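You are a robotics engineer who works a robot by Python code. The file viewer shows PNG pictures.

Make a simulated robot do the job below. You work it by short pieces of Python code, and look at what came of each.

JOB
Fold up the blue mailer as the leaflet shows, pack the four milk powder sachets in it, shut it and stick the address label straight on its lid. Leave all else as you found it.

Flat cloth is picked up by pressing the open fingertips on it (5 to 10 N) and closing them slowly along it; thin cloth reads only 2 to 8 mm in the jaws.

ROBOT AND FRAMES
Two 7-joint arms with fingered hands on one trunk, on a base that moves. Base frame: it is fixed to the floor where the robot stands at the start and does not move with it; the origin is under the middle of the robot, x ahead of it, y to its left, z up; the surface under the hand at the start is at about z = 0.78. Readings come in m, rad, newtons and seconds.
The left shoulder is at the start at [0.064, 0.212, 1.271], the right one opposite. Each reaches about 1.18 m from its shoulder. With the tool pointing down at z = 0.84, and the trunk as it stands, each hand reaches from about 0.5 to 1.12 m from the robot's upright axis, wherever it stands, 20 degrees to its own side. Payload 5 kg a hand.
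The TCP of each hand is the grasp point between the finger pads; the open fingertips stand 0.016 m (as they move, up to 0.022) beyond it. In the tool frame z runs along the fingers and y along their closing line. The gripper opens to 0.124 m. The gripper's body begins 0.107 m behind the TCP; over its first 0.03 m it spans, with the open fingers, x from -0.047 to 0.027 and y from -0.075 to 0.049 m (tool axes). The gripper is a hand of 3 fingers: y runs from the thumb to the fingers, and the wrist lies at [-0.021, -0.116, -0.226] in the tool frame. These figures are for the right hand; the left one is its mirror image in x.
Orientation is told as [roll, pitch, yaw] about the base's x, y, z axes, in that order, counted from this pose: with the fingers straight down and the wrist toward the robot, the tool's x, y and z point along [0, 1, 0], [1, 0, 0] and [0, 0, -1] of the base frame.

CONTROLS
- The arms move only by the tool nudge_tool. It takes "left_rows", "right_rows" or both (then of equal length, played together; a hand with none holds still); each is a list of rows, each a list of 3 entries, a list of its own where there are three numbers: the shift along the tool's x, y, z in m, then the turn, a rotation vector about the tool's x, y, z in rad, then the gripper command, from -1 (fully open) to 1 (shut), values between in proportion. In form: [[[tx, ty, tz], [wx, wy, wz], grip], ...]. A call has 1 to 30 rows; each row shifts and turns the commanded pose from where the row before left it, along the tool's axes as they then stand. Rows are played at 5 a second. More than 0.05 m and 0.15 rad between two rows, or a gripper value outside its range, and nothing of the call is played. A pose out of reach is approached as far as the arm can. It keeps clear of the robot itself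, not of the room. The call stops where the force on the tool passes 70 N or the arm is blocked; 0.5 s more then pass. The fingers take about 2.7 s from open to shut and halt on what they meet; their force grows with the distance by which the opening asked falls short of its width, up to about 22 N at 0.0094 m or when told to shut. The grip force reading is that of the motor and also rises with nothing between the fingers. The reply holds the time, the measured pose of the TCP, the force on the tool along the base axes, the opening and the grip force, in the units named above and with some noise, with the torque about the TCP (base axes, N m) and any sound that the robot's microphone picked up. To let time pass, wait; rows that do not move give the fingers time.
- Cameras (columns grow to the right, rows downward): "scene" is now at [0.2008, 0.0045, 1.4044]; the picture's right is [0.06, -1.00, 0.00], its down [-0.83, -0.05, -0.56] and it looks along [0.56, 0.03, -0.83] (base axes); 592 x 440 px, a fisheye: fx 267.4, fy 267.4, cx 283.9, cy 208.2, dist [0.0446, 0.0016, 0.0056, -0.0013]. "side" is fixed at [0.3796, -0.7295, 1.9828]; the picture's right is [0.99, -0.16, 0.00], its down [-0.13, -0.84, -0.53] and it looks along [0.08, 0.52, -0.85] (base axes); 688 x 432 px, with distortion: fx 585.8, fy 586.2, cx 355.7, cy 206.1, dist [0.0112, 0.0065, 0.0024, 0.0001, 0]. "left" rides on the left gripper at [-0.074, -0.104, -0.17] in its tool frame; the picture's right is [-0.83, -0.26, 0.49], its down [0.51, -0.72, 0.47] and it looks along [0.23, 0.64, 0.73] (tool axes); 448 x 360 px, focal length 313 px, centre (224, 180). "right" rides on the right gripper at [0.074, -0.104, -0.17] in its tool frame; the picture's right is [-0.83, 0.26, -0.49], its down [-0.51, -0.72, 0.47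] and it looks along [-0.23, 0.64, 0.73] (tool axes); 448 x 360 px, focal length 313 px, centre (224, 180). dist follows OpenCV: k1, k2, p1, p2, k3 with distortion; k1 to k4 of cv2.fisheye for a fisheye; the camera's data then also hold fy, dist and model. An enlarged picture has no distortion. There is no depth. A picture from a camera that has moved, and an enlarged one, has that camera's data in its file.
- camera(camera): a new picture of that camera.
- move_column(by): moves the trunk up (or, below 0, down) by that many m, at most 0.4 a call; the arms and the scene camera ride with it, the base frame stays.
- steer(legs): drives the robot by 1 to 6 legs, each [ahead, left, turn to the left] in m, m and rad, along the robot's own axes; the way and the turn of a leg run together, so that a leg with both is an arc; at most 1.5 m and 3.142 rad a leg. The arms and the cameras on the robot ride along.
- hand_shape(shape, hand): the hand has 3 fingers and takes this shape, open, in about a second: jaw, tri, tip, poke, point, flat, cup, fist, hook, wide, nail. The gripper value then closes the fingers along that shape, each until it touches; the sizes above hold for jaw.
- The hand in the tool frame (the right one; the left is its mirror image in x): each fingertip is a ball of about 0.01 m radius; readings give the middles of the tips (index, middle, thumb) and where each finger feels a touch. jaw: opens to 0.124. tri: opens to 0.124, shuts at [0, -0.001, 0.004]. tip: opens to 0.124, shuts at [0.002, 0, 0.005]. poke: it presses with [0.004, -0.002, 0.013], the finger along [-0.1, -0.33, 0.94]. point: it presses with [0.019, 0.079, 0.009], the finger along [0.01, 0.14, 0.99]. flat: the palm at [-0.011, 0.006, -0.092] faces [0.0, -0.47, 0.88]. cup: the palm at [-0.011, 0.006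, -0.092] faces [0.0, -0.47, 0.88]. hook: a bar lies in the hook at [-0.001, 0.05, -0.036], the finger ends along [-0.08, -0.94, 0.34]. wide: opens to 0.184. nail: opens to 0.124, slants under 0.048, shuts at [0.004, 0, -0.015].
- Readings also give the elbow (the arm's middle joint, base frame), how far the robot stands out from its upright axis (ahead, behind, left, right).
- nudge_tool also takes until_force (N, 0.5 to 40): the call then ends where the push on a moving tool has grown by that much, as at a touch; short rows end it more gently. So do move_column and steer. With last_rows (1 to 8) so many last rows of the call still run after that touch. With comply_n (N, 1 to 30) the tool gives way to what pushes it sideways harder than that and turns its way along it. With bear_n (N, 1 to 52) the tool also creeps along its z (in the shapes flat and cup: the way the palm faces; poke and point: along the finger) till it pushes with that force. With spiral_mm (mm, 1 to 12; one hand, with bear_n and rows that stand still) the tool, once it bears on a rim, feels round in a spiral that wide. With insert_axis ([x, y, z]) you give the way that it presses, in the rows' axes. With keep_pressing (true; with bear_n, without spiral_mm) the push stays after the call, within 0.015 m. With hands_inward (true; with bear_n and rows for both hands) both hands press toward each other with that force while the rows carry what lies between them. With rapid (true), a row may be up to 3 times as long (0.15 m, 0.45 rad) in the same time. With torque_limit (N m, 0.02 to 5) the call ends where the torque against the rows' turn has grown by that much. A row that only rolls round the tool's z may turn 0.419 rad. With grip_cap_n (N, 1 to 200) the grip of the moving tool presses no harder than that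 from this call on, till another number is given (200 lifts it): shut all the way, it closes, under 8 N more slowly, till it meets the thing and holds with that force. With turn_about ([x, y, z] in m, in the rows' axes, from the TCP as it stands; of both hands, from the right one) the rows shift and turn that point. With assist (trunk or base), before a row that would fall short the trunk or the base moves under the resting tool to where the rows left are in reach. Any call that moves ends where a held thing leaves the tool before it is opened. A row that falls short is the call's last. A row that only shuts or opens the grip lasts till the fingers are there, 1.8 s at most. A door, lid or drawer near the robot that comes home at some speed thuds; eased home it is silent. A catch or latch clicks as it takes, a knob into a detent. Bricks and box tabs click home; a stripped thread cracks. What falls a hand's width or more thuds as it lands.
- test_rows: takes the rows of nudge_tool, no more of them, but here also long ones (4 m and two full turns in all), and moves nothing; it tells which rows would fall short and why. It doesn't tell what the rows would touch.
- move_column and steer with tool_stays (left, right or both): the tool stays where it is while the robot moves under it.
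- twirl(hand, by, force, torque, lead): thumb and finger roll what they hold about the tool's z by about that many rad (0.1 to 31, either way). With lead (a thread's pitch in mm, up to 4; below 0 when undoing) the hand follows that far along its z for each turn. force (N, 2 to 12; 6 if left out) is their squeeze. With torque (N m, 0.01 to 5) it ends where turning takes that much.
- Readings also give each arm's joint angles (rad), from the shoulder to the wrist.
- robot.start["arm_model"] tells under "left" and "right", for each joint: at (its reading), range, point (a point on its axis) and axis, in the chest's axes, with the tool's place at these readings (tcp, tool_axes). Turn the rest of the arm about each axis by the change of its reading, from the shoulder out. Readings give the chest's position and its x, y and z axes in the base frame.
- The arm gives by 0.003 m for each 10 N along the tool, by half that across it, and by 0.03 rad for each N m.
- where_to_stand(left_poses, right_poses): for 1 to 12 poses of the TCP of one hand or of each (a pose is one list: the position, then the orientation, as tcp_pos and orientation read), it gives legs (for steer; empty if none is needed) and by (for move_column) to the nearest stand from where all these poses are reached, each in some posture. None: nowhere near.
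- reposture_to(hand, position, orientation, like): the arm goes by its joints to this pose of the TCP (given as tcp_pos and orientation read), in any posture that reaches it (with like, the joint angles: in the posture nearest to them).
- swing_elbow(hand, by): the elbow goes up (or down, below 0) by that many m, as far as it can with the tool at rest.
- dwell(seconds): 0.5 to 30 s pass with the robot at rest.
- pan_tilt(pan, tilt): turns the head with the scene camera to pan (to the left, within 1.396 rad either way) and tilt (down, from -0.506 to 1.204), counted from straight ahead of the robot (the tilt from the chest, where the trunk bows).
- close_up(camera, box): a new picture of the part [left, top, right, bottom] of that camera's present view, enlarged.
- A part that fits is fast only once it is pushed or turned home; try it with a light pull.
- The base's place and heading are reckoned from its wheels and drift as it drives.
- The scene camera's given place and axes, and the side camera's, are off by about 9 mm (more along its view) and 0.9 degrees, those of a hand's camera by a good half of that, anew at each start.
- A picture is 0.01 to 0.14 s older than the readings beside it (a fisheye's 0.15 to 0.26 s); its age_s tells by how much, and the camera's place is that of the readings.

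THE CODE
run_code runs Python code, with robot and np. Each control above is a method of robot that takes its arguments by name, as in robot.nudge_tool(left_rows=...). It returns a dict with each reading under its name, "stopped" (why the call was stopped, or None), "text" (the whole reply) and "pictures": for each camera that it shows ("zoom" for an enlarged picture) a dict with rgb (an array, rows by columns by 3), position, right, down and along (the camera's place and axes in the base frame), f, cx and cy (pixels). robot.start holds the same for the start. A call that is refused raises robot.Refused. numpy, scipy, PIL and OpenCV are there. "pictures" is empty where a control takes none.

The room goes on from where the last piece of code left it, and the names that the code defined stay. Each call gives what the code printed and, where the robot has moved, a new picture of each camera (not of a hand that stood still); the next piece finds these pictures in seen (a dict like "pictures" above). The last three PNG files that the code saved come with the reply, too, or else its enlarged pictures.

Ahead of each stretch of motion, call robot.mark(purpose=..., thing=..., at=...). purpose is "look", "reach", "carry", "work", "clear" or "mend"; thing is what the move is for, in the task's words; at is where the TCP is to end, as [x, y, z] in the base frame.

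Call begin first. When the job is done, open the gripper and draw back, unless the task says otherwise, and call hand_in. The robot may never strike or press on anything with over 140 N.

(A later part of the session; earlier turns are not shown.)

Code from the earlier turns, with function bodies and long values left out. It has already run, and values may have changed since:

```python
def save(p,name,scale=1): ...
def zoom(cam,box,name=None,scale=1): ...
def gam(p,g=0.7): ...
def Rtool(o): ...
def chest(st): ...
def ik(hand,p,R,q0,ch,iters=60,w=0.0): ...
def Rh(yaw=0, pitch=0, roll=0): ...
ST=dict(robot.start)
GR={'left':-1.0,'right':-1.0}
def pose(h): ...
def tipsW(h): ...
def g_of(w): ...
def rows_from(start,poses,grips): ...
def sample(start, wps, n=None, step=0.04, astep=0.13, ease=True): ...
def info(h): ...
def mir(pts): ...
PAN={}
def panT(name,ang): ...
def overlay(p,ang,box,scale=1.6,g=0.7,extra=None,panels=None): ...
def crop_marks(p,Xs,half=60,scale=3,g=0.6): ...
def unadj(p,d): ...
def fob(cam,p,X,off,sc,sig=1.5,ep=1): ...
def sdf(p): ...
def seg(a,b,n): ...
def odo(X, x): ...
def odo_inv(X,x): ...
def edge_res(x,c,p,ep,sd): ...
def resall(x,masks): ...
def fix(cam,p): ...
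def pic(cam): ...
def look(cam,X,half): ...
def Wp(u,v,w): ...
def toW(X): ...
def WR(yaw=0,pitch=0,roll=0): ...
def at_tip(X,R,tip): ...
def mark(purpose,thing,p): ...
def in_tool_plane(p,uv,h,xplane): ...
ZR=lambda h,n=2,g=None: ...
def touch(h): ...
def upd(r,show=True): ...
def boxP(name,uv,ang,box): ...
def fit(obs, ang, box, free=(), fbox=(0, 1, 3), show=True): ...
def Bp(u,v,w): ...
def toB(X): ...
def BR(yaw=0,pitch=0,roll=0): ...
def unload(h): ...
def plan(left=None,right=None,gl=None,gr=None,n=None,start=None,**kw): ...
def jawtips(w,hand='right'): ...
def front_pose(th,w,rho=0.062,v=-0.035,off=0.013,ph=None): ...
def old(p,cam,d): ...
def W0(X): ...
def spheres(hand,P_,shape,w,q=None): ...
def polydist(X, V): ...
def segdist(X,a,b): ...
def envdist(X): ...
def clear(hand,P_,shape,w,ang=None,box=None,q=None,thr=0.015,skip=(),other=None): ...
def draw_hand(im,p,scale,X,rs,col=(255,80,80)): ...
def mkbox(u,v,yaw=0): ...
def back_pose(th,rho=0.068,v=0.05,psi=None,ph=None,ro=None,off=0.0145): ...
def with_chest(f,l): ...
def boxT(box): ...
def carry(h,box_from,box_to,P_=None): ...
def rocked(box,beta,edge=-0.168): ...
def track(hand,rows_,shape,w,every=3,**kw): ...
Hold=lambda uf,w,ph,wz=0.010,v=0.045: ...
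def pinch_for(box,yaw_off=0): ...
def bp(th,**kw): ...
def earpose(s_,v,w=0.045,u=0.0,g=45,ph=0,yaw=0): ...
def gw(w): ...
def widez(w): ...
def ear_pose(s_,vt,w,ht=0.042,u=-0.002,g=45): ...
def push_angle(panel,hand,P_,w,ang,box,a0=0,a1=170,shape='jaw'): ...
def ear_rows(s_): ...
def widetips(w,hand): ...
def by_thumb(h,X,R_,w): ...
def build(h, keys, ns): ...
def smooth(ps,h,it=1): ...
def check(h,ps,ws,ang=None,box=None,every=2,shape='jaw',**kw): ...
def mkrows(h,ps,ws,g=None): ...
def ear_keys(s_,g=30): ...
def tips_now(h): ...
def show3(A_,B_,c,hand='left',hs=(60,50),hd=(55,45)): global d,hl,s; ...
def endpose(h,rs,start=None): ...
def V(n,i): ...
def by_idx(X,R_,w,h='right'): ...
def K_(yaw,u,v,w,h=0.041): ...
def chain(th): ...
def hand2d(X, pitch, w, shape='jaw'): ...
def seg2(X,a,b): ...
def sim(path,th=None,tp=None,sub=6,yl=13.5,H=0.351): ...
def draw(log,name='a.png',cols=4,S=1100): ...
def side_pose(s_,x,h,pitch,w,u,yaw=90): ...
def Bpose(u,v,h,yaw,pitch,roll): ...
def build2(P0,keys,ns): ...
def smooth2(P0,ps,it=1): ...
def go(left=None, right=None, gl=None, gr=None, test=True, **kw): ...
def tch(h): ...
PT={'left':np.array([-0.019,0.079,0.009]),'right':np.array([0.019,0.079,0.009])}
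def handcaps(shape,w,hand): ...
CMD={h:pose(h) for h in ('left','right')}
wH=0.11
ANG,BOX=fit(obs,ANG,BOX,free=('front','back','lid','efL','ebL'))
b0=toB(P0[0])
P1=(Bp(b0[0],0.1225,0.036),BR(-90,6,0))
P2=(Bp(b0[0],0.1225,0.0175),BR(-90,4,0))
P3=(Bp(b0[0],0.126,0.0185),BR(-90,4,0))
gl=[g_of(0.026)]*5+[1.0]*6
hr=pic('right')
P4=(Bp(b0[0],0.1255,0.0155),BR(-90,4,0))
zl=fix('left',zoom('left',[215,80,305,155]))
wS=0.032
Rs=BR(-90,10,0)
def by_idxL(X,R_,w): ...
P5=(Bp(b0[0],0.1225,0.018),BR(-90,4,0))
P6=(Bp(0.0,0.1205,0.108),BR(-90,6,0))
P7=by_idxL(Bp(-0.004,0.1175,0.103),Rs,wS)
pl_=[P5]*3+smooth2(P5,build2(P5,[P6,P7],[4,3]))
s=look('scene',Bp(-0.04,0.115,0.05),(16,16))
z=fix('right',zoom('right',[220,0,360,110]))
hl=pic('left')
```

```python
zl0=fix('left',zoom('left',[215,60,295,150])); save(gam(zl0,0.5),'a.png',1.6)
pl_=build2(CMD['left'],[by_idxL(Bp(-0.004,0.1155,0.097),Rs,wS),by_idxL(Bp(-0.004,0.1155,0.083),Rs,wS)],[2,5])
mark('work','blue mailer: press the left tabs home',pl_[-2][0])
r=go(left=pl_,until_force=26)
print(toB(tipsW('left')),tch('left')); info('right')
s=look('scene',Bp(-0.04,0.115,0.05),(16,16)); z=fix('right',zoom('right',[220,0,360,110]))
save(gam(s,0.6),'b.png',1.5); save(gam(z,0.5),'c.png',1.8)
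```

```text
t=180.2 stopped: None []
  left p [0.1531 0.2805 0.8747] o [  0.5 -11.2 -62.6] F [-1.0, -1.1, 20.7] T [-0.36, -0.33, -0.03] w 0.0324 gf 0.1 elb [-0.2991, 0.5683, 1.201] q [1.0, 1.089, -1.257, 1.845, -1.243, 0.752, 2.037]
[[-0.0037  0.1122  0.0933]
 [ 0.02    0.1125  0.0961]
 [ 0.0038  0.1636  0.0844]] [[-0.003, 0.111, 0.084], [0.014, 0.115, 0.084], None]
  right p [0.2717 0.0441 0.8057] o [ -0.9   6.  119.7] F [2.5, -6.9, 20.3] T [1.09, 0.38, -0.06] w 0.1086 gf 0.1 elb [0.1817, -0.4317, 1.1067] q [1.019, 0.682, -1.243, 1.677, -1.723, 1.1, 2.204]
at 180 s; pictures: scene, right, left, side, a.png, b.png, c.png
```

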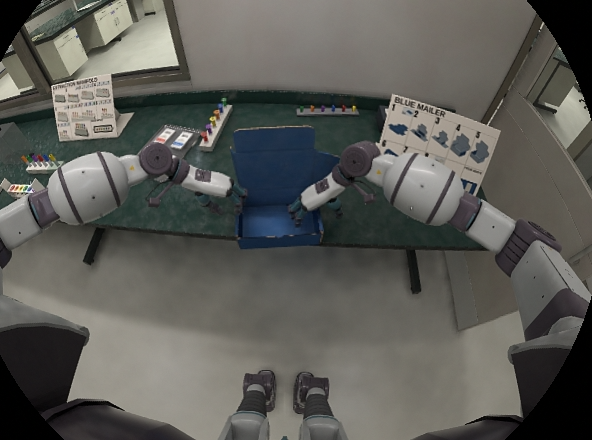

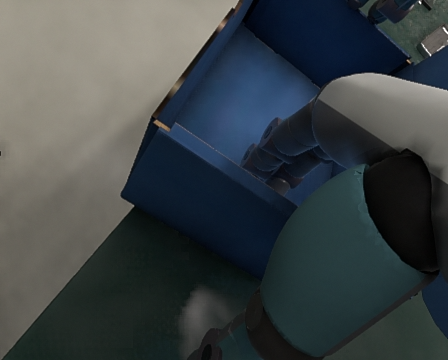

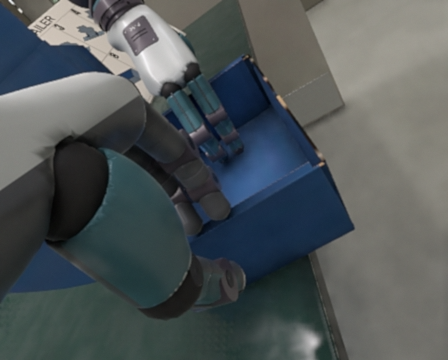

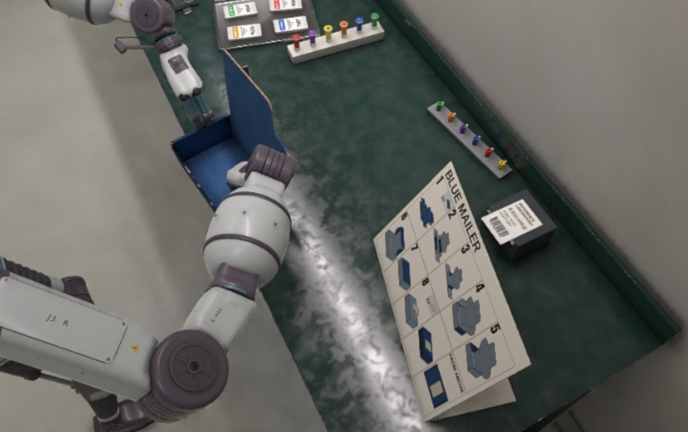

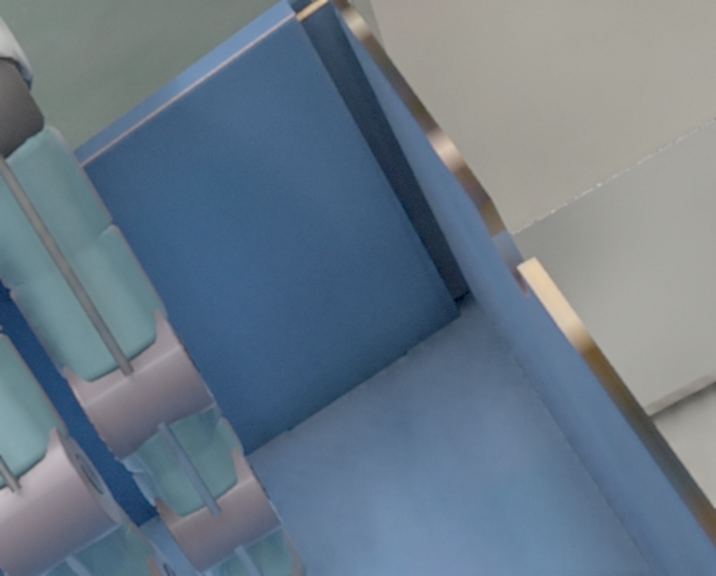

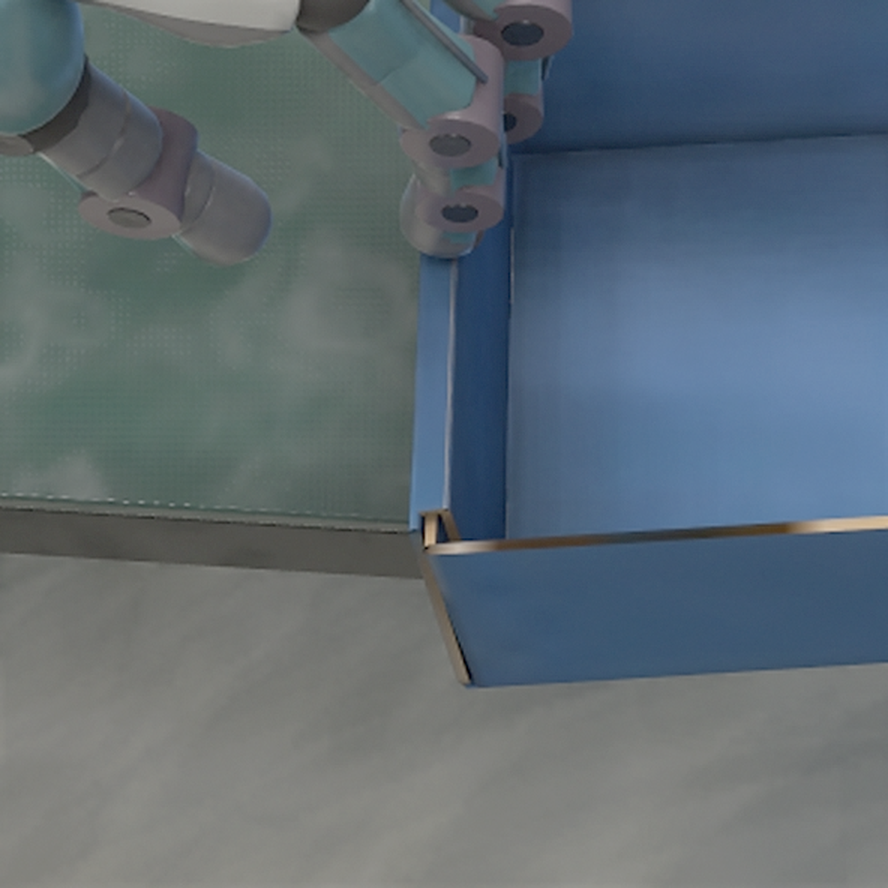

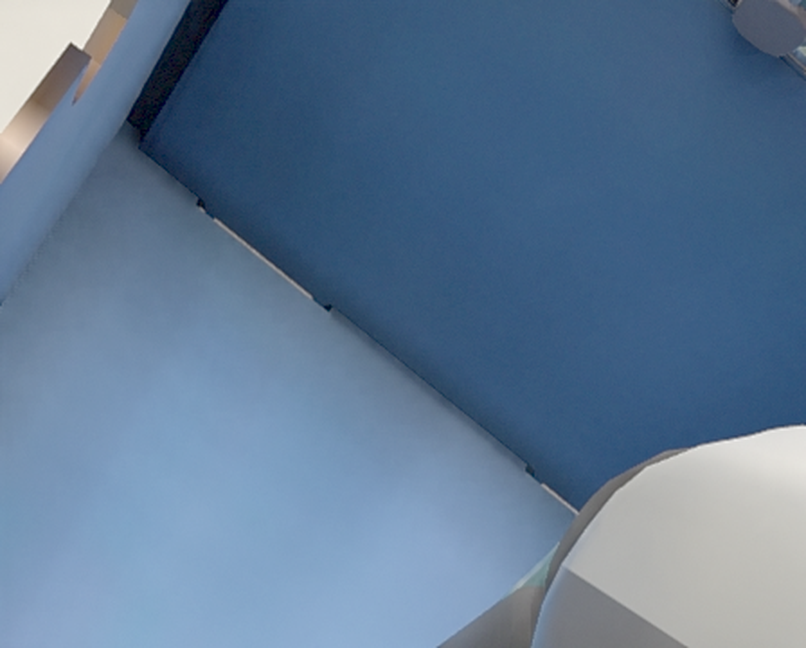

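```python
pl_=build2(CMD['left'],[by_idxL(Bp(-0.004,0.1175,0.071),Rs,wS)],[5])
r=go(left=pl_,until_force=20)
print(toB(tipsW('left')),tch('left')); info('right')
s=look('scene',Bp(-0.04,0.115,0.05),(16,16)); z=fix('right',zoom('right',[220,0,360,110]))
save(gam(s,0.6),'b.png',1.5); save(gam(z,0.5),'c.png',1.8)
```

```text
t=181.9 stopped: stopped in row 5 (left hand): the force on the tool changed by as much as was asked; the commanded pose now lies on the row's line, as far along as the tool got []
  left p [0.1555 0.2845 0.8751] o [  1.1 -12.8 -62.8] F [0.3, 0.7, 2.9] T [-0.03, -0.04, -0.02] w 0.0287 gf 0.0 elb [-0.305, 0.57, 1.196] q [0.983, 1.096, -1.234, 1.843, -1.21, 0.742, 1.988]
CMD re-synced
[[0.0002 0.1147 0.0943]
 [0.0242 0.1087 0.0923]
 [0.0079 0.1657 0.0841]] [None, [0.024, 0.111, 0.084], None]
  right p [0.2747 0.0465 0.8063] o [ -1.3   5.9 119.5] F [0.0, 0.0, 1.2] T [0.07, 0.03, -0.01] w 0.1133 gf 0.2 elb [0.1796, -0.437, 1.1065] q [1.021, 0.689, -1.237, 1.686, -1.726, 1.093, 2.206]
at 182 s; pictures: scene, right, left, side, b.png, c.png
```

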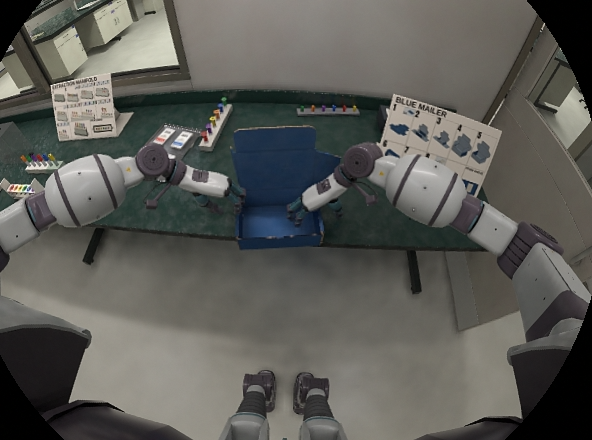

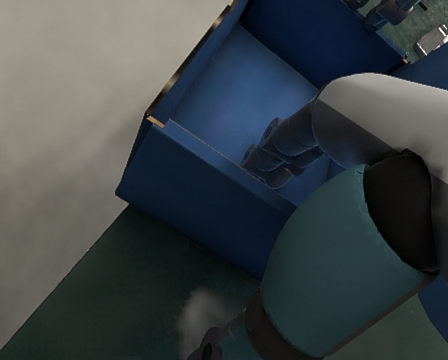

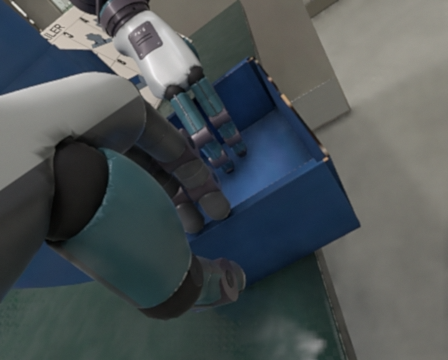

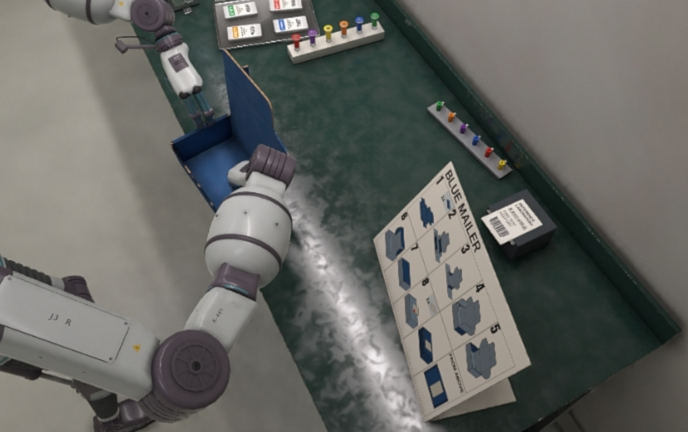

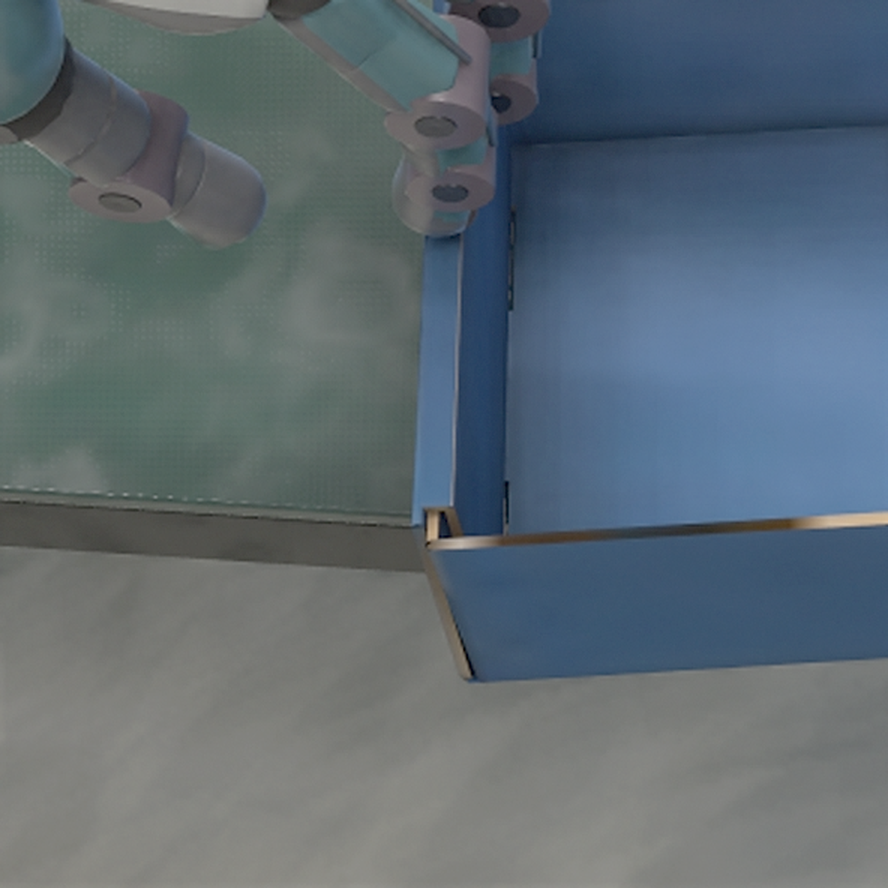

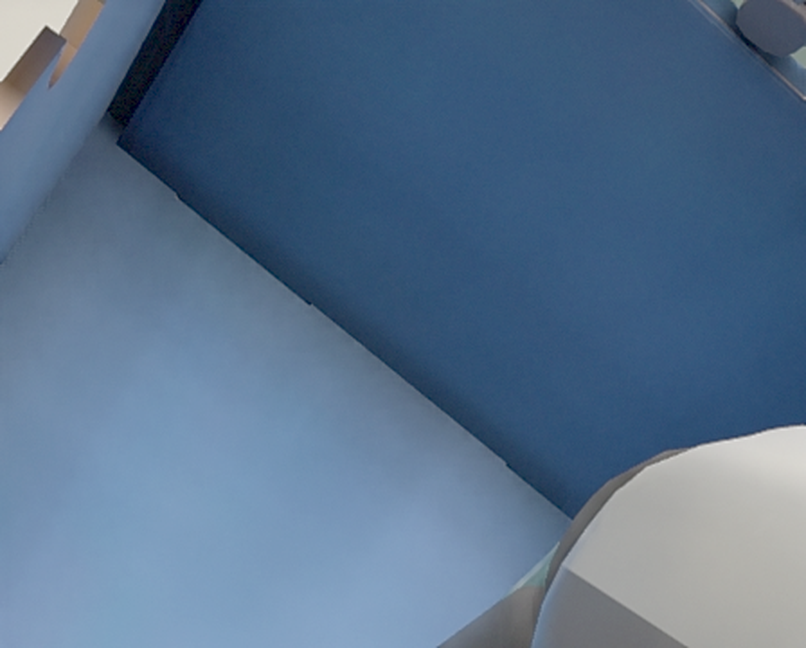

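```python
ANG.update(outL=90,spL=92,inL=88,efL=90,ebL=90,spR=92,inR=88)
s=look('scene',Bp(0.03,0,0.15),(68,68)); d=look('side',Bp(0.03,0.02,0.15),(105,88)); hl=pic('left')
pn=['base','front','back','lid','tuck','duL','duR','outL','outR']
save(overlay(s,ANG,BOX,panels=pn),'a.png'); save(overlay(d,ANG,BOX,panels=pn),'b.png')
```

```text
at 182 s; pictures: a.png, b.png
```

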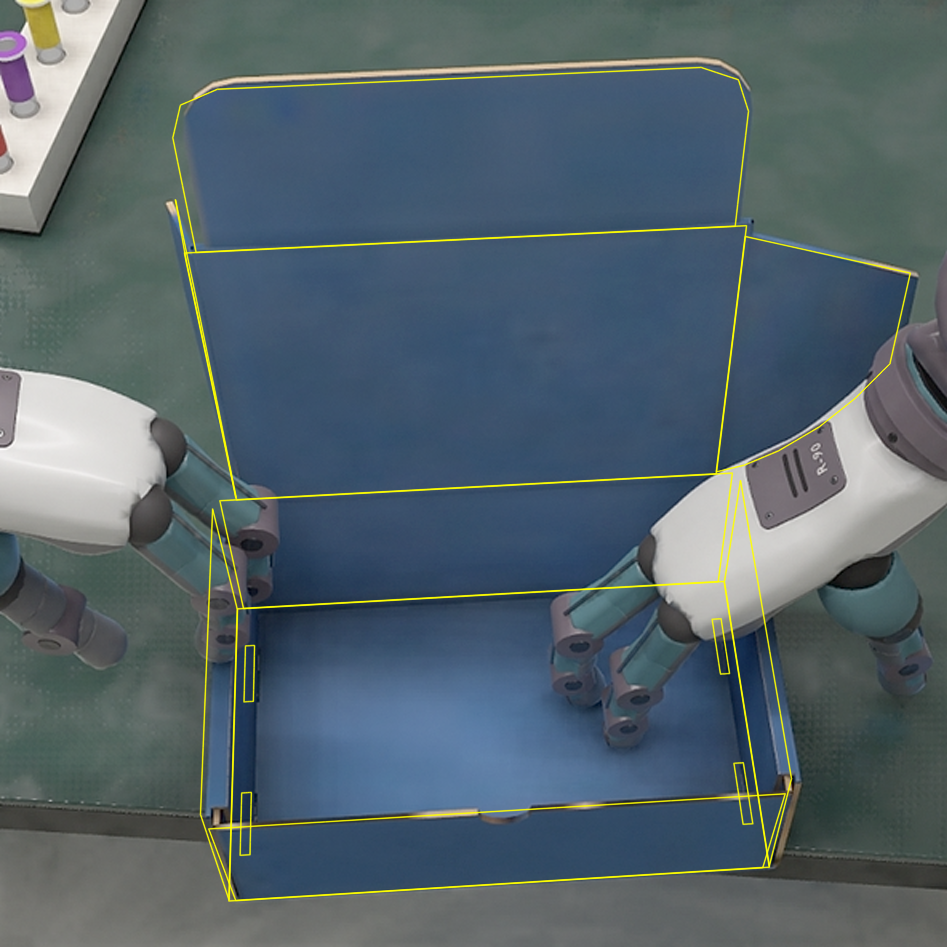

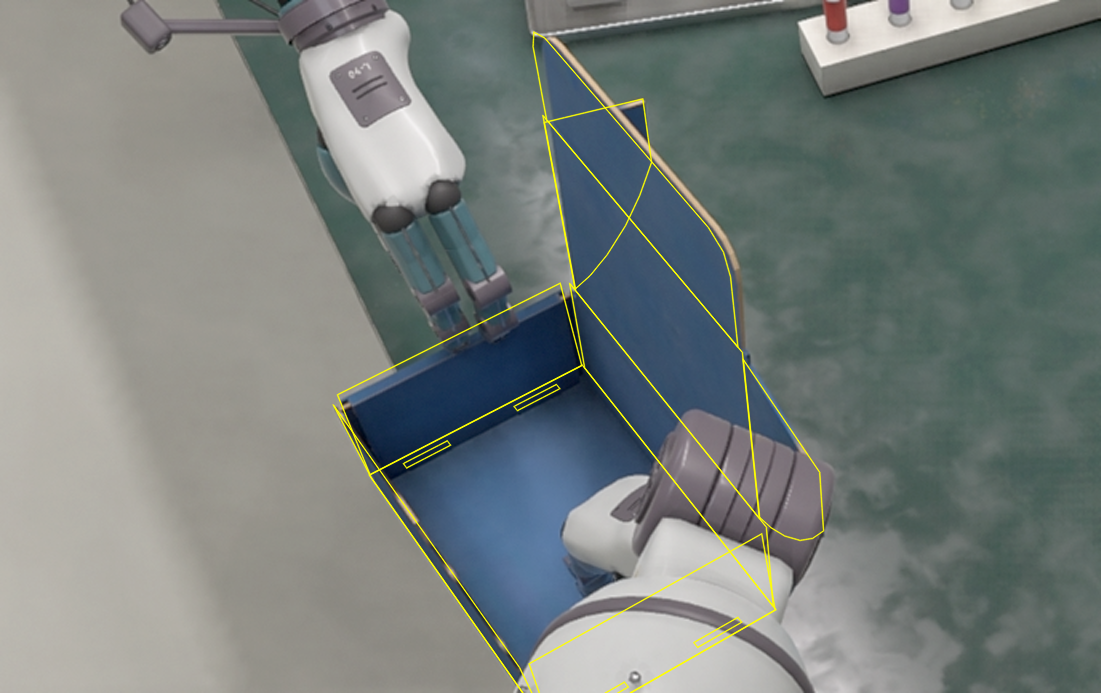

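```python
BOX[:2]+=(Bp(0.0005,-0.003,0)-Bp(0,0,0))[:2]; ANG.update(tuck=-2,duL=-78)
def by_mid(X,R_,w,h): return at_tip(X,R_,jawtips(w,h)[1])
for yw,ro in ((78,6),(78,9),(84,6),(72,10)):
    Ph=by_mid(Bp(0.05,-0.052,0.005),BR(yw,-8,ro),wH,'right'); qr,e=ik('right',*Ph,ST['right_joint angles'],chest(ST))
    print(yw,ro,'e%.3f'%e,qr.round(2),clear('right',(Ph[0]+[0,0,0.008],Ph[1]),'jaw',wH,ANG,BOX,qr,thr=0.025))
X=toB(boxP('tuck',[(308.2,0),(383.4,0)],ANG,BOX)); print(X,toB(boxP('back',[(159.9,0)],ANG,BOX)))
```

```text
78 6 e0.000 [ 1.04  0.63 -1.23  1.6  -1.75  1.11  2.47] ['table/mid0 4', 'base/mid0 0', 'back/mid2 6', 'lid/palm0 5', 'outR/th2 23', 'spR/th2 24', 'duR/wr0 0']
78 9 e0.000 [ 1.05  0.61 -1.23  1.56 -1.7   1.15  2.45] ['table/mid0 4', 'base/mid0 0', 'back/mid2 4', 'lid/palm0 -1', 'outR/th2 24', 'spR/th2 25', 'duR/wr0 -10']
84 6 e0.000 [ 1.06  0.61 -1.24  1.55 -1.7   1.16  2.34] ['table/mid0 4', 'base/mid0 0', 'back/mid2 9', 'lid/palm0 3', 'duR/wr0 -12']
72 10 e0.000 [ 1.03  0.63 -1.22  1.59 -1.73  1.11  2.57] ['table/mid0 4', 'base/mid0 0', 'back/mid2 1', 'lid/palm0 -1', 'outR/th2 22', 'spR/th2 22', 'duR/wr0 -1']
[[0.0902 0.     0.2312]
 [0.0964 0.     0.3062]] [[0.0832 0.     0.0831]]
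at 182 s; pictures: none, as the robot has not moved
```

```python
Ph=by_mid(Bp(0.048,-0.052,0.004),BR(76,-8,8),wH,'right'); up=lambda P_,z:(P_[0]+[0,0,z],P_[1])
pr_=smooth2(CMD['right'],build2(CMD['right'],[up(CMD['right'],0.008),up(Ph,0.017),Ph,Ph],[2,5,4,3]))
wO=0.124
kl=[Bpose(0.0,0.165,0.17,-68,15,0),by_idxL(Bp(0.098,0.17,0.30),BR(-28,20,0),wO),by_idxL(Bp(0.123,0.11,0.297),BR(-10,20,0),wO),by_idxL(Bp(0.12,0.022,0.286),BR(-3,20,0),wO)]
pl_=smooth2(CMD['left'],sample(CMD['left'],kl,n=14,step=0.04,astep=0.13)); print(len(pl_))
pr_+= [pr_[-1]]*(len(pl_)-len(pr_))
wl=[min(wO,0.03+0.012*max(0,i-1)) for i in range(len(pl_))]
check('right',pr_,[wH]*len(pr_),ANG,BOX,every=2,thr=0.008)
check('left',pl_,wl,ANG,BOX,every=1,other=spheres('right',Ph,'jaw',wH,qr))
```

```text
15
   right 0 e0.000  ['base/idx0 5']
   right 6 e0.000  ['base/mid0 8', 'lid/palm0 6', 'duR/wr0 1']
   right 8 e0.000  ['table/mid0 3', 'base/mid0 0', 'back/mid2 6', 'lid/palm0 3', 'duR/wr0 -1']
   right 10 e0.000  ['table/mid0 -4', 'base/mid0 -7', 'back/mid2 5', 'lid/palm0 3', 'duR/wr0 -1']
   right 12 e0.000  ['table/mid0 -5', 'base/mid0 -9', 'back/mid2 5', 'lid/palm0 3', 'duR/wr0 -1']
   right 14 e0.000 [ 1.03  0.63 -1.23  1.59 -1.73  1.12  2.5 ] ['table/mid0 -5', 'base/mid0 -9', 'back/mid2 5', 'lid/palm0 3', 'duR/wr0 -1']
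   left 0 e0.000  ['outL/mid0 15', 'spL/idx0 13']
   left 10 e0.006 [ 0.32  0.05  0.15  2.38 -2.84  1.54  2.98] []
   left 11 e0.044 [ 0.31  0.    0.15  2.37 -2.84  1.5   2.98] ['tuck/idx0 10']
   left 12 e0.074 [ 0.29 -0.04  0.13  2.36 -2.84  1.45  2.98] ['tuck/idx1 7']
   left 13 e0.096 [ 0.27 -0.08  0.11  2.35 -2.84  1.41  2.98] ['tuck/idx1 5']
   left 14 e0.112 [ 0.25 -0.1   0.09  2.34 -2.84  1.37  2.98] ['tuck/idx1 3']
at 182 s; pictures: none, as the robot has not moved
```

```python
def trace(h,ps,q=None):
    q=ST[h+'_joint angles'] if q is None else q; em=0; dq=0; Q=[]
    for P_ in ps:
        q2,e=ik(h,*P_,q,chest(ST)); em=max(em,e); dq=max(dq,np.abs(q2-q).max()); q=q2; Q.append(q)
    return em,dq,np.array(Q)
print(robot.test_rows(left_rows=rows_from(CMD['left'],pl_,[-1]*30))['text'][:400])
for pit,yw,ro in ((45,-75,0),(55,-75,0),(60,-65,0),(50,-70,-15),(50,-70,15),(65,-80,0)):
    kl=[Bpose(0.0,0.17,0.16,yw,pit,ro),by_idxL(Bp(0.08,0.17,0.29),BR(-35,pit*0.7,ro),wO),by_idxL(Bp(0.123,0.11,0.297),BR(-15,24,0),wO),by_idxL(Bp(0.12,0.022,0.286),BR(-6,20,0),wO)]
    ps=smooth2(CMD['left'],sample(CMD['left'],kl,step=0.04,astep=0.13)); em,dq,Q=trace('left',ps)
    print(pit,yw,ro,len(ps),'e%.3f dq%.2f'%(em,dq),Q[-1].round(2),Q[:,5].round(1).tolist(),robot.test_rows(left_rows=rows_from(CMD['left'],ps,[-1]*30))['text'][:25])
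```

```text
left hand would fall short: row 12, 13, 14, 15 (row 12: joint 5, 7 at its end (1 is at the shoulder); short by 0.035 m and 0.122 rad; another posture of the arm reaches the last pose; with assist the robot looks for a place from which the rows are in reach)
left fingertips at the last pose, as now bent (base frame): [[0.272, 0.209, 1.043], [0.267, 0.233, 1.041], [0.224, 0.196, 1.027]]
45 -75 0 17 e0.000 dq0.27 [ 0.84  0.72 -0.93  2.33  0.09 -1.57  1.11] [0.7, 0.7, 0.6, 0.6, 0.6, 0.5, 0.4, 0.2, 0.0, -0.2, -0.4, -0.6, -0.9, -1.1, -1.3, -1.5, -1.6] every row is in reach
lef
55 -75 0 19 e0.000 dq0.27 [ 0.66  0.59 -0.73  2.33  0.02 -1.58  0.91] [0.7, 0.7, 0.6, 0.7, 0.7, 0.7, 0.7, 0.5, 0.4, 0.2, 0.0, -0.2, -0.4, -0.7, -0.9, -1.2, -1.4, -1.5, -1.6] every row is in reach
lef
60 -65 0 19 e0.000 dq0.27 [ 0.64  0.58 -0.7   2.33  0.01 -1.58  0.89] [0.7, 0.6, 0.6, 0.6, 0.6, 0.6, 0.6, 0.6, 0.4, 0.2, 0.0, -0.2, -0.4, -0.7, -0.9, -1.2, -1.4, -1.5, -1.6] every row is in reach
lef
50 -70 -15 18 e0.000 dq0.28 [ 0.77  0.68 -0.85  2.33  0.06 -1.57  1.04] [0.7, 0.7, 0.6, 0.6, 0.6, 0.6, 0.6, 0.4, 0.3, 0.1, -0.1, -0.3, -0.6, -0.9, -1.1, -1.3, -1.5, -1.6] every row is in reach
lef
50 -70 15 19 e0.000 dq0.24 [ 0.66  0.59 -0.73  2.33  0.02 -1.58  0.91] [0.7, 0.6, 0.5, 0.5, 0.5, 0.5, 0.4, 0.3, 0.1, -0.1, -0.3, -0.4, -0.6, -0.8, -1.0, -1.2, -1.4, -1.5, -1.6] every row is in reach
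lef
65 -80 0 22 e0.000 dq0.25 [ 0.58  0.51 -0.63  2.33 -0.02 -1.58  0.8 ] [0.7, 0.7, 0.7, 0.7, 0.8, 0.9, 0.9, 0.9, 0.8, 0.7, 0.5, 0.3, 0.2, -0.0, -0.2, -0.5, -0.7, -1.0, -1.2, -1.4, -1.5, -1.6] every row is in reach
lef
at 182 s; pictures: scene, side
```

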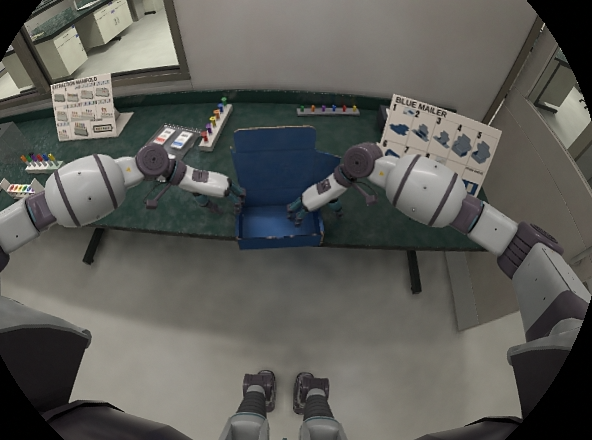

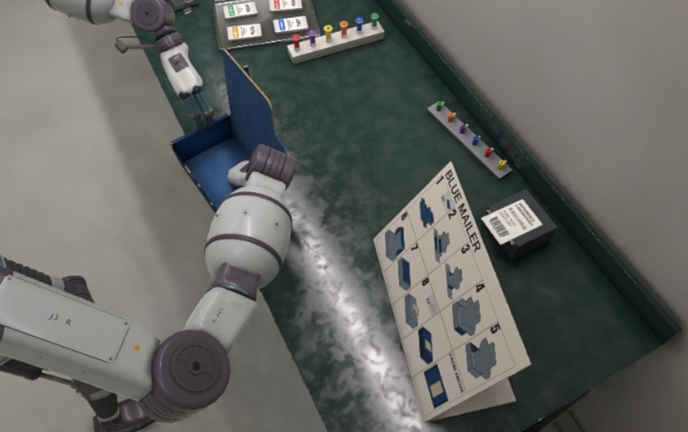

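```python
kl=[Bpose(0.0,0.17,0.16,-75,46,0),by_idxL(Bp(0.08,0.172,0.29),BR(-35,32,0),wO),by_idxL(Bp(0.125,0.125,0.297),BR(-15,22,0),wO),by_idxL(Bp(0.122,0.022,0.287),BR(-5,20,0),wO)]
pl_=smooth2(CMD['left'],sample(CMD['left'],kl,step=0.04,astep=0.13))
pr_=(pr_+[pr_[-1]]*10)[:len(pl_)]
wl=[min(wO,0.032+0.012*max(0,i-1)) for i in range(len(pl_))]
q=ST['left_joint angles']; worst=[]
for i,(P_,w_) in enumerate(zip(pl_,wl)):
    q,e=ik('left',*P_,q,chest(ST)); c_=clear('left',P_,'jaw',w_,ANG,BOX,q,other=spheres('right',Ph,'jaw',wH,qr)); worst+=c_
    if c_: print(i,c_)
if min([int(x.split()[-1]) for x in worst]+[99])>=4:
    mark('reach','blue mailer: tuck flap (right hand props the lid)',pl_[-1][0])
    r=go(left=pl_,right=pr_,gl=[g_of(x) for x in wl])
    print(toB(tipsW('left')),tch('left'),toB(tipsW('right')),tch('right'))
    s=look('scene',Bp(0.03,0,0.15),(75,75)); d=look('side',Bp(0.03,0.0,0.18),(120,100)); hl=pic('left')
    save(overlay(s,ANG,BOX,panels=pn),'a.png'); save(overlay(d,ANG,BOX,panels=pn),'b.png'); save(overlay(hl,ANG,BOX,2,panels=pn),'c.png')
```

```text
0 ['outL/idx0 10', 'spL/idx0 8', 'inL/idx0 11']
14 ['tuck/idx1 11']
15 ['tuck/idx1 8']
16 ['tuck/idx1 6']
17 ['tuck/idx1 5']
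t=186.8 stopped: None []
  left p [0.2473 0.2082 1.0415] o [  0.7 -19.7  22.1] F [0.4, -0.8, 0.6] T [0.02, 0.0, -0.02] w 0.1194 gf 0.1 elb [-0.2021, 0.4797, 1.0807] q [0.864, 0.714, -0.972, 2.313, 0.082, -1.587, 1.136]
  right p [0.285  0.0641 0.8083] o [  7.4   5.8 104.3] F [-0.2, -6.4, 21.5] T [1.26, -0.07, -0.02] w 0.109 gf 0.1 elb [0.1841, -0.4148, 1.1008] q [1.019, 0.639, -1.208, 1.6, -1.716, 1.1, 2.477]
[[ 0.1209  0.0185  0.2809]
 [ 0.1244  0.0421  0.28  ]
 [-0.0141  0.04    0.2346]] [[0.088, 0.018, 0.305], None, None] [[ 0.0266 -0.0484  0.0171]
 [ 0.0483 -0.0534  0.0144]
 [ 0.0058 -0.1759  0.0312]] [None, [0.053, -0.055, 0.002], None]
at 187 s; pictures: scene, right, left, side, a.png, b.png, c.png
```

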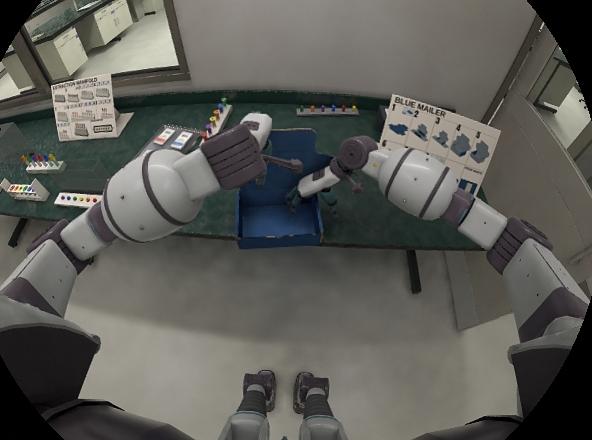

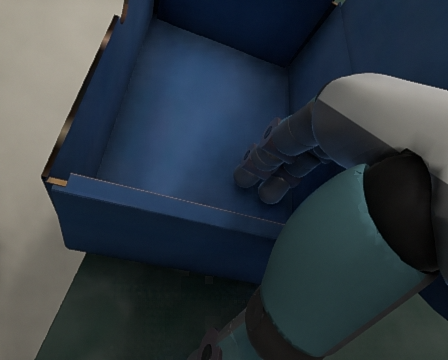

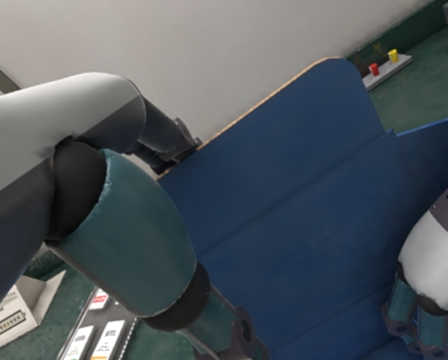

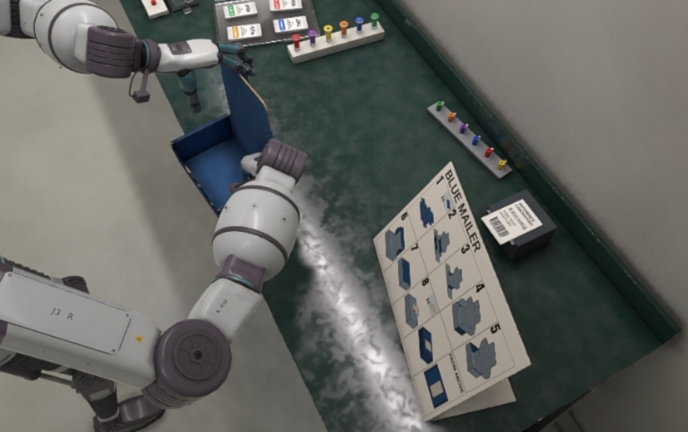

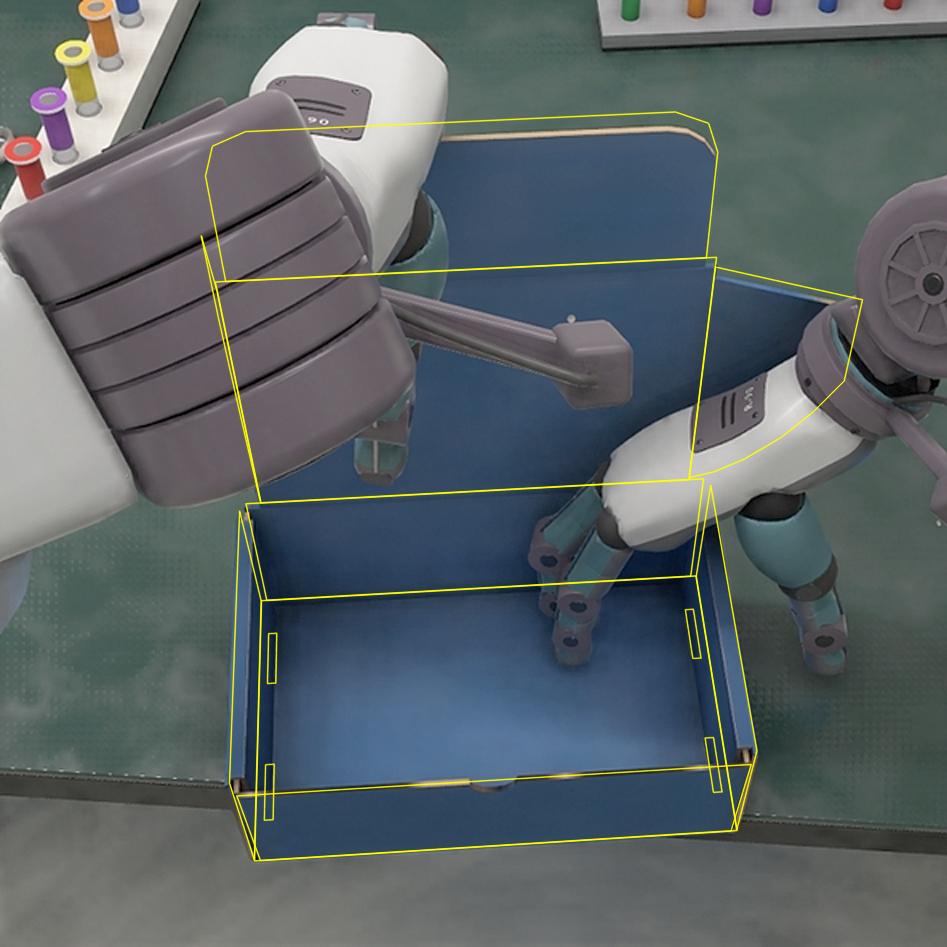

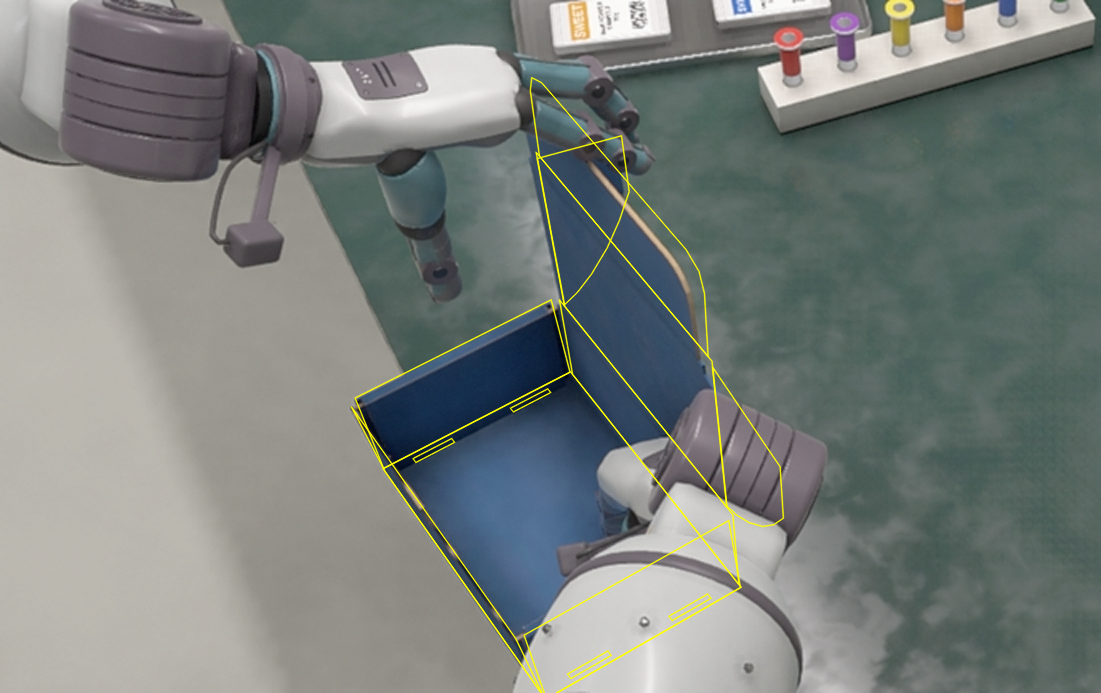

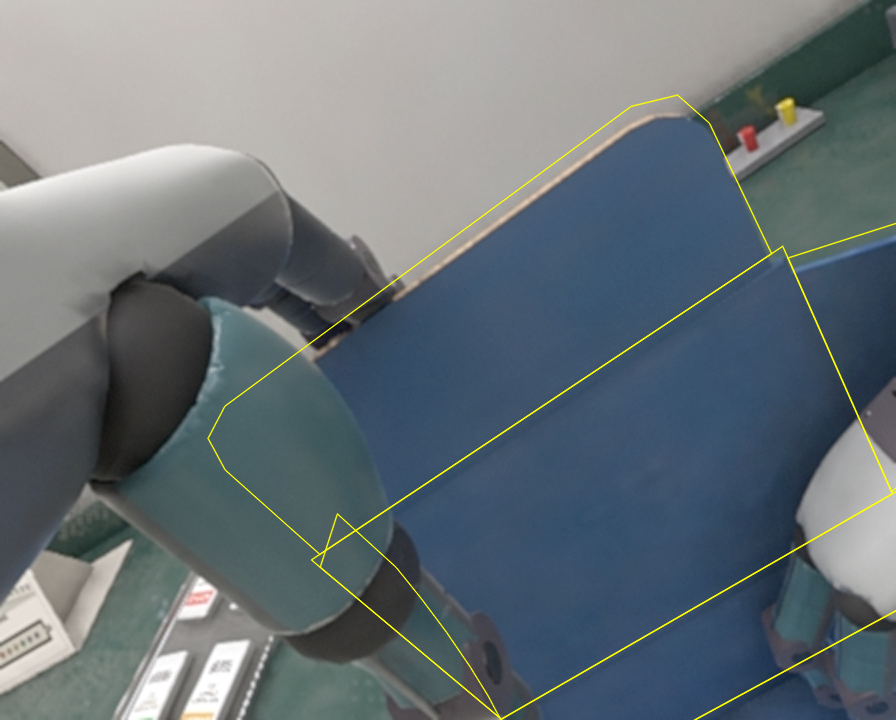

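```python
import inspect
print(ANG); print(BOX, toW(BOX[:3]))
for h in ('left','right'): info(h); print(tch(h), toB(pose(h)[0]).round(3), toB(CMD[h][0]).round(3), GR[h])
for n in PAN: print(n, PAN[n][0], np.round(PAN[n][1],4) if PAN[n][1] is not None else None, PAN[n][2], np.round(PAN[n][3],4).tolist())
ps_=look('scene',Bp(0.03,0,0.1),110); pd_=look('side',Bp(0.03,0,0.1),110)
save(overlay(ps_,ANG,BOX,1.5),'a.png'); save(overlay(pd_,ANG,BOX,1.5),'b.png')
pl=pic('left'); pr=pic('right')
save(np.hstack([overlay(pl,ANG,BOX,1.5),overlay(pr,ANG,BOX,1.5)]),'c.png')
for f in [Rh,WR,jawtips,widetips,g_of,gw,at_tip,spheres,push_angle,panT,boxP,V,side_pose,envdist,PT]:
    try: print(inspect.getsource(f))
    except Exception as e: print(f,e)
```

```text
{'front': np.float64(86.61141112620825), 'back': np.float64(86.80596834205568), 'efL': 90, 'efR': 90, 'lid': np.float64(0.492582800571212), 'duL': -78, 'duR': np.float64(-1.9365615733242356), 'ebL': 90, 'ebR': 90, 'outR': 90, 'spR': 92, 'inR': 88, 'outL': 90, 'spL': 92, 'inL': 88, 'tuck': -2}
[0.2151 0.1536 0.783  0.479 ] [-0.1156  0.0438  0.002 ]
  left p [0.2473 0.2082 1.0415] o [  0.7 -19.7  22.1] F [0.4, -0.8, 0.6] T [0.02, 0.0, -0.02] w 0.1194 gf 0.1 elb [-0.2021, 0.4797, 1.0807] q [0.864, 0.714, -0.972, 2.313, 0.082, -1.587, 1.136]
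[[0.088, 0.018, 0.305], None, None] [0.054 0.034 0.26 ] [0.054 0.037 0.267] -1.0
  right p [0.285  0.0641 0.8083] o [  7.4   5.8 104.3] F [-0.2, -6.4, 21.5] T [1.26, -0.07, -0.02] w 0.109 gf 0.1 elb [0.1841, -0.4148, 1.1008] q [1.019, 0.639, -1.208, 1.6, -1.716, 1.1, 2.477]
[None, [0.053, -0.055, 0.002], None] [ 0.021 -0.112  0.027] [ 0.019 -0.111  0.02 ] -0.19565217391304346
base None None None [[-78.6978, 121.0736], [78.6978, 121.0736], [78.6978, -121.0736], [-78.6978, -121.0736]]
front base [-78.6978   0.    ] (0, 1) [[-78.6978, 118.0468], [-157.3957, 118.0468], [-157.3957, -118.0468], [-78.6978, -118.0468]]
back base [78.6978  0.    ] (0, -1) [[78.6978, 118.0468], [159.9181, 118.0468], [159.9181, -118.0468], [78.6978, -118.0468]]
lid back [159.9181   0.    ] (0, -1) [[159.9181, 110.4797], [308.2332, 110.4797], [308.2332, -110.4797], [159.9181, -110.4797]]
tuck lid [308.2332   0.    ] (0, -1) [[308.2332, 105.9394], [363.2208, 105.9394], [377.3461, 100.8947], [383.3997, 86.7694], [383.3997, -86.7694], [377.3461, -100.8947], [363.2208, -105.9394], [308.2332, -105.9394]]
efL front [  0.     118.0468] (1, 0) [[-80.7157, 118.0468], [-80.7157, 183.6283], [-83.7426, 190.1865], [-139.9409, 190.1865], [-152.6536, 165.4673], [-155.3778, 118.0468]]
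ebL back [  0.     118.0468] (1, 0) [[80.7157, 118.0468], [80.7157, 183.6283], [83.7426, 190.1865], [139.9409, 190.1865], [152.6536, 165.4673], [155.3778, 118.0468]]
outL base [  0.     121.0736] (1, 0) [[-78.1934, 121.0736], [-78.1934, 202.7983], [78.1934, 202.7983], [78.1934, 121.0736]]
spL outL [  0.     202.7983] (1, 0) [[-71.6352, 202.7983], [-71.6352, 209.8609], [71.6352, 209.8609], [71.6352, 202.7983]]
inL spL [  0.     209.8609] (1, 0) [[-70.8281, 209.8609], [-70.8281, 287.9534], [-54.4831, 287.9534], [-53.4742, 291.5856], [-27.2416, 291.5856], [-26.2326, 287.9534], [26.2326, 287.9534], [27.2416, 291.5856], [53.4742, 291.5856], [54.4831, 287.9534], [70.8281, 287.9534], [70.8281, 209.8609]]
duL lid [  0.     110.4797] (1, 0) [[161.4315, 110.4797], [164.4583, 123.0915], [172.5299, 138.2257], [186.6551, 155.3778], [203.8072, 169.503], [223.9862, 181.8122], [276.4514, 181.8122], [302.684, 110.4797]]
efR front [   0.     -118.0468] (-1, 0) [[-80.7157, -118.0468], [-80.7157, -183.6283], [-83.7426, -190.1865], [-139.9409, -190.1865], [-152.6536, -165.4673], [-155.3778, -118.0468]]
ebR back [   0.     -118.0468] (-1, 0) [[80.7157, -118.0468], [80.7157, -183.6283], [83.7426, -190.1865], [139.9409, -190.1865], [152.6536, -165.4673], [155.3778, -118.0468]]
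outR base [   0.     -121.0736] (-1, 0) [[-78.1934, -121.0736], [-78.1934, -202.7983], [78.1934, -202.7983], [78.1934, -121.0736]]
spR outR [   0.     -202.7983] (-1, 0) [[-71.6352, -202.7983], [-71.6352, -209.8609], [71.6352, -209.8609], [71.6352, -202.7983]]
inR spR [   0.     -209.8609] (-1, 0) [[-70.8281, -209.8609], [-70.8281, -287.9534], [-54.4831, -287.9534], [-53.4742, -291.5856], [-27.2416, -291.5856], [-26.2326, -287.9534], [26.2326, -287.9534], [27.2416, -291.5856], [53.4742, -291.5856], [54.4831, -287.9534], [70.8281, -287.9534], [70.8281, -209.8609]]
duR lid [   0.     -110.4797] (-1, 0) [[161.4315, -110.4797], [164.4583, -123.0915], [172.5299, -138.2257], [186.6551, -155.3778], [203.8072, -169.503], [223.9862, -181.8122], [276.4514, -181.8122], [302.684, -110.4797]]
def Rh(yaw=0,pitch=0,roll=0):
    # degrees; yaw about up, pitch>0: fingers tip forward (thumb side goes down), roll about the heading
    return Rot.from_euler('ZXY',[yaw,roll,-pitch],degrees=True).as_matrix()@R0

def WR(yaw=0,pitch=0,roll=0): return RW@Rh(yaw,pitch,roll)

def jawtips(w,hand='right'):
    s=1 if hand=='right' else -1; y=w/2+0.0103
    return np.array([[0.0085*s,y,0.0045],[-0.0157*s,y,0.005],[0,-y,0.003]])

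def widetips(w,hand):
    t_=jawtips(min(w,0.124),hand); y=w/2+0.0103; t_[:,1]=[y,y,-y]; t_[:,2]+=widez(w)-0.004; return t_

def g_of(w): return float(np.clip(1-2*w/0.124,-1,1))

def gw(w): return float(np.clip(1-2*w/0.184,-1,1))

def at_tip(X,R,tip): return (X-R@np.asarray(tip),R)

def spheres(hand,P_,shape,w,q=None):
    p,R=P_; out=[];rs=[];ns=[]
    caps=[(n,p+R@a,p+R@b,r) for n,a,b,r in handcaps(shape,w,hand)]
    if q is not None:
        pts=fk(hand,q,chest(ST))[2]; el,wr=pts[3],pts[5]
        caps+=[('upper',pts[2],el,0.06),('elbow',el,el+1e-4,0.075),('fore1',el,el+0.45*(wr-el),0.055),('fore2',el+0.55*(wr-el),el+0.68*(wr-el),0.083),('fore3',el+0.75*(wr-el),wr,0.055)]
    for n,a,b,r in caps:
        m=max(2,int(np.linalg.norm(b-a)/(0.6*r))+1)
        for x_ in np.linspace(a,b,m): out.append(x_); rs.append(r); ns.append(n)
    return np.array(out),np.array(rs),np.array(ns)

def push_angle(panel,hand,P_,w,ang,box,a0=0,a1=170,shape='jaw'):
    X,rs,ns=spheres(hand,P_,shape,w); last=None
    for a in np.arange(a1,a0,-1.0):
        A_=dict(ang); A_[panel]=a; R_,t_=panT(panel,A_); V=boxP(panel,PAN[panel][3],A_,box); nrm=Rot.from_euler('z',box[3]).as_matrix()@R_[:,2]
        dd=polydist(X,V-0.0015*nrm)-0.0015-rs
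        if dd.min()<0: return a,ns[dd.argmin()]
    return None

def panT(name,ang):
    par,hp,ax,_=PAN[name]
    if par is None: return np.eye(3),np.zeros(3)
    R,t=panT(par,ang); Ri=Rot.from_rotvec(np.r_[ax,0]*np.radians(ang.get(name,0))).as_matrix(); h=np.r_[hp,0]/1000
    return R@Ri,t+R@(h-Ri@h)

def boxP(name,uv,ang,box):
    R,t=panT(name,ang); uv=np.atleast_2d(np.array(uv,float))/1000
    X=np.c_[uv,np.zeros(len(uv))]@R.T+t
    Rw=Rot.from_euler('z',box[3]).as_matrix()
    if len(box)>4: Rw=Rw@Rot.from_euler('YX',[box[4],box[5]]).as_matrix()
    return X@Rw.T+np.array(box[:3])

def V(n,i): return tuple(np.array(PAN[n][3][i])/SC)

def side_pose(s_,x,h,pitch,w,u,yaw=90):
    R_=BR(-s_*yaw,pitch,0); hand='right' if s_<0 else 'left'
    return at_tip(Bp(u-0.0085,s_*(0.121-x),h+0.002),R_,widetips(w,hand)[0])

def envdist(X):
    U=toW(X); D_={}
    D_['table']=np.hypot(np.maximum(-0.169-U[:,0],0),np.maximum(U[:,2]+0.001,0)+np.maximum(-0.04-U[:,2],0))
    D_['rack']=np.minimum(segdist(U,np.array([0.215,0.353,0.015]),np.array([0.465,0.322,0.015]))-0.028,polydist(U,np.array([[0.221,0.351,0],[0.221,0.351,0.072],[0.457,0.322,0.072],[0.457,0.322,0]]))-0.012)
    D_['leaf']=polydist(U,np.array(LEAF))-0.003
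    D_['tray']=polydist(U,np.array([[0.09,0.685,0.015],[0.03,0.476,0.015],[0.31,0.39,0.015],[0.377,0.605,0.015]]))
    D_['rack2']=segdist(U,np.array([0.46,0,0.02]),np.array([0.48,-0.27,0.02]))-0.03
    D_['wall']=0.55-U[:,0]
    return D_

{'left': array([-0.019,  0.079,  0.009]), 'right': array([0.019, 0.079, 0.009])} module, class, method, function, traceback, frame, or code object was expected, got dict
at 187 s; pictures: a.png, b.png, c.png
```

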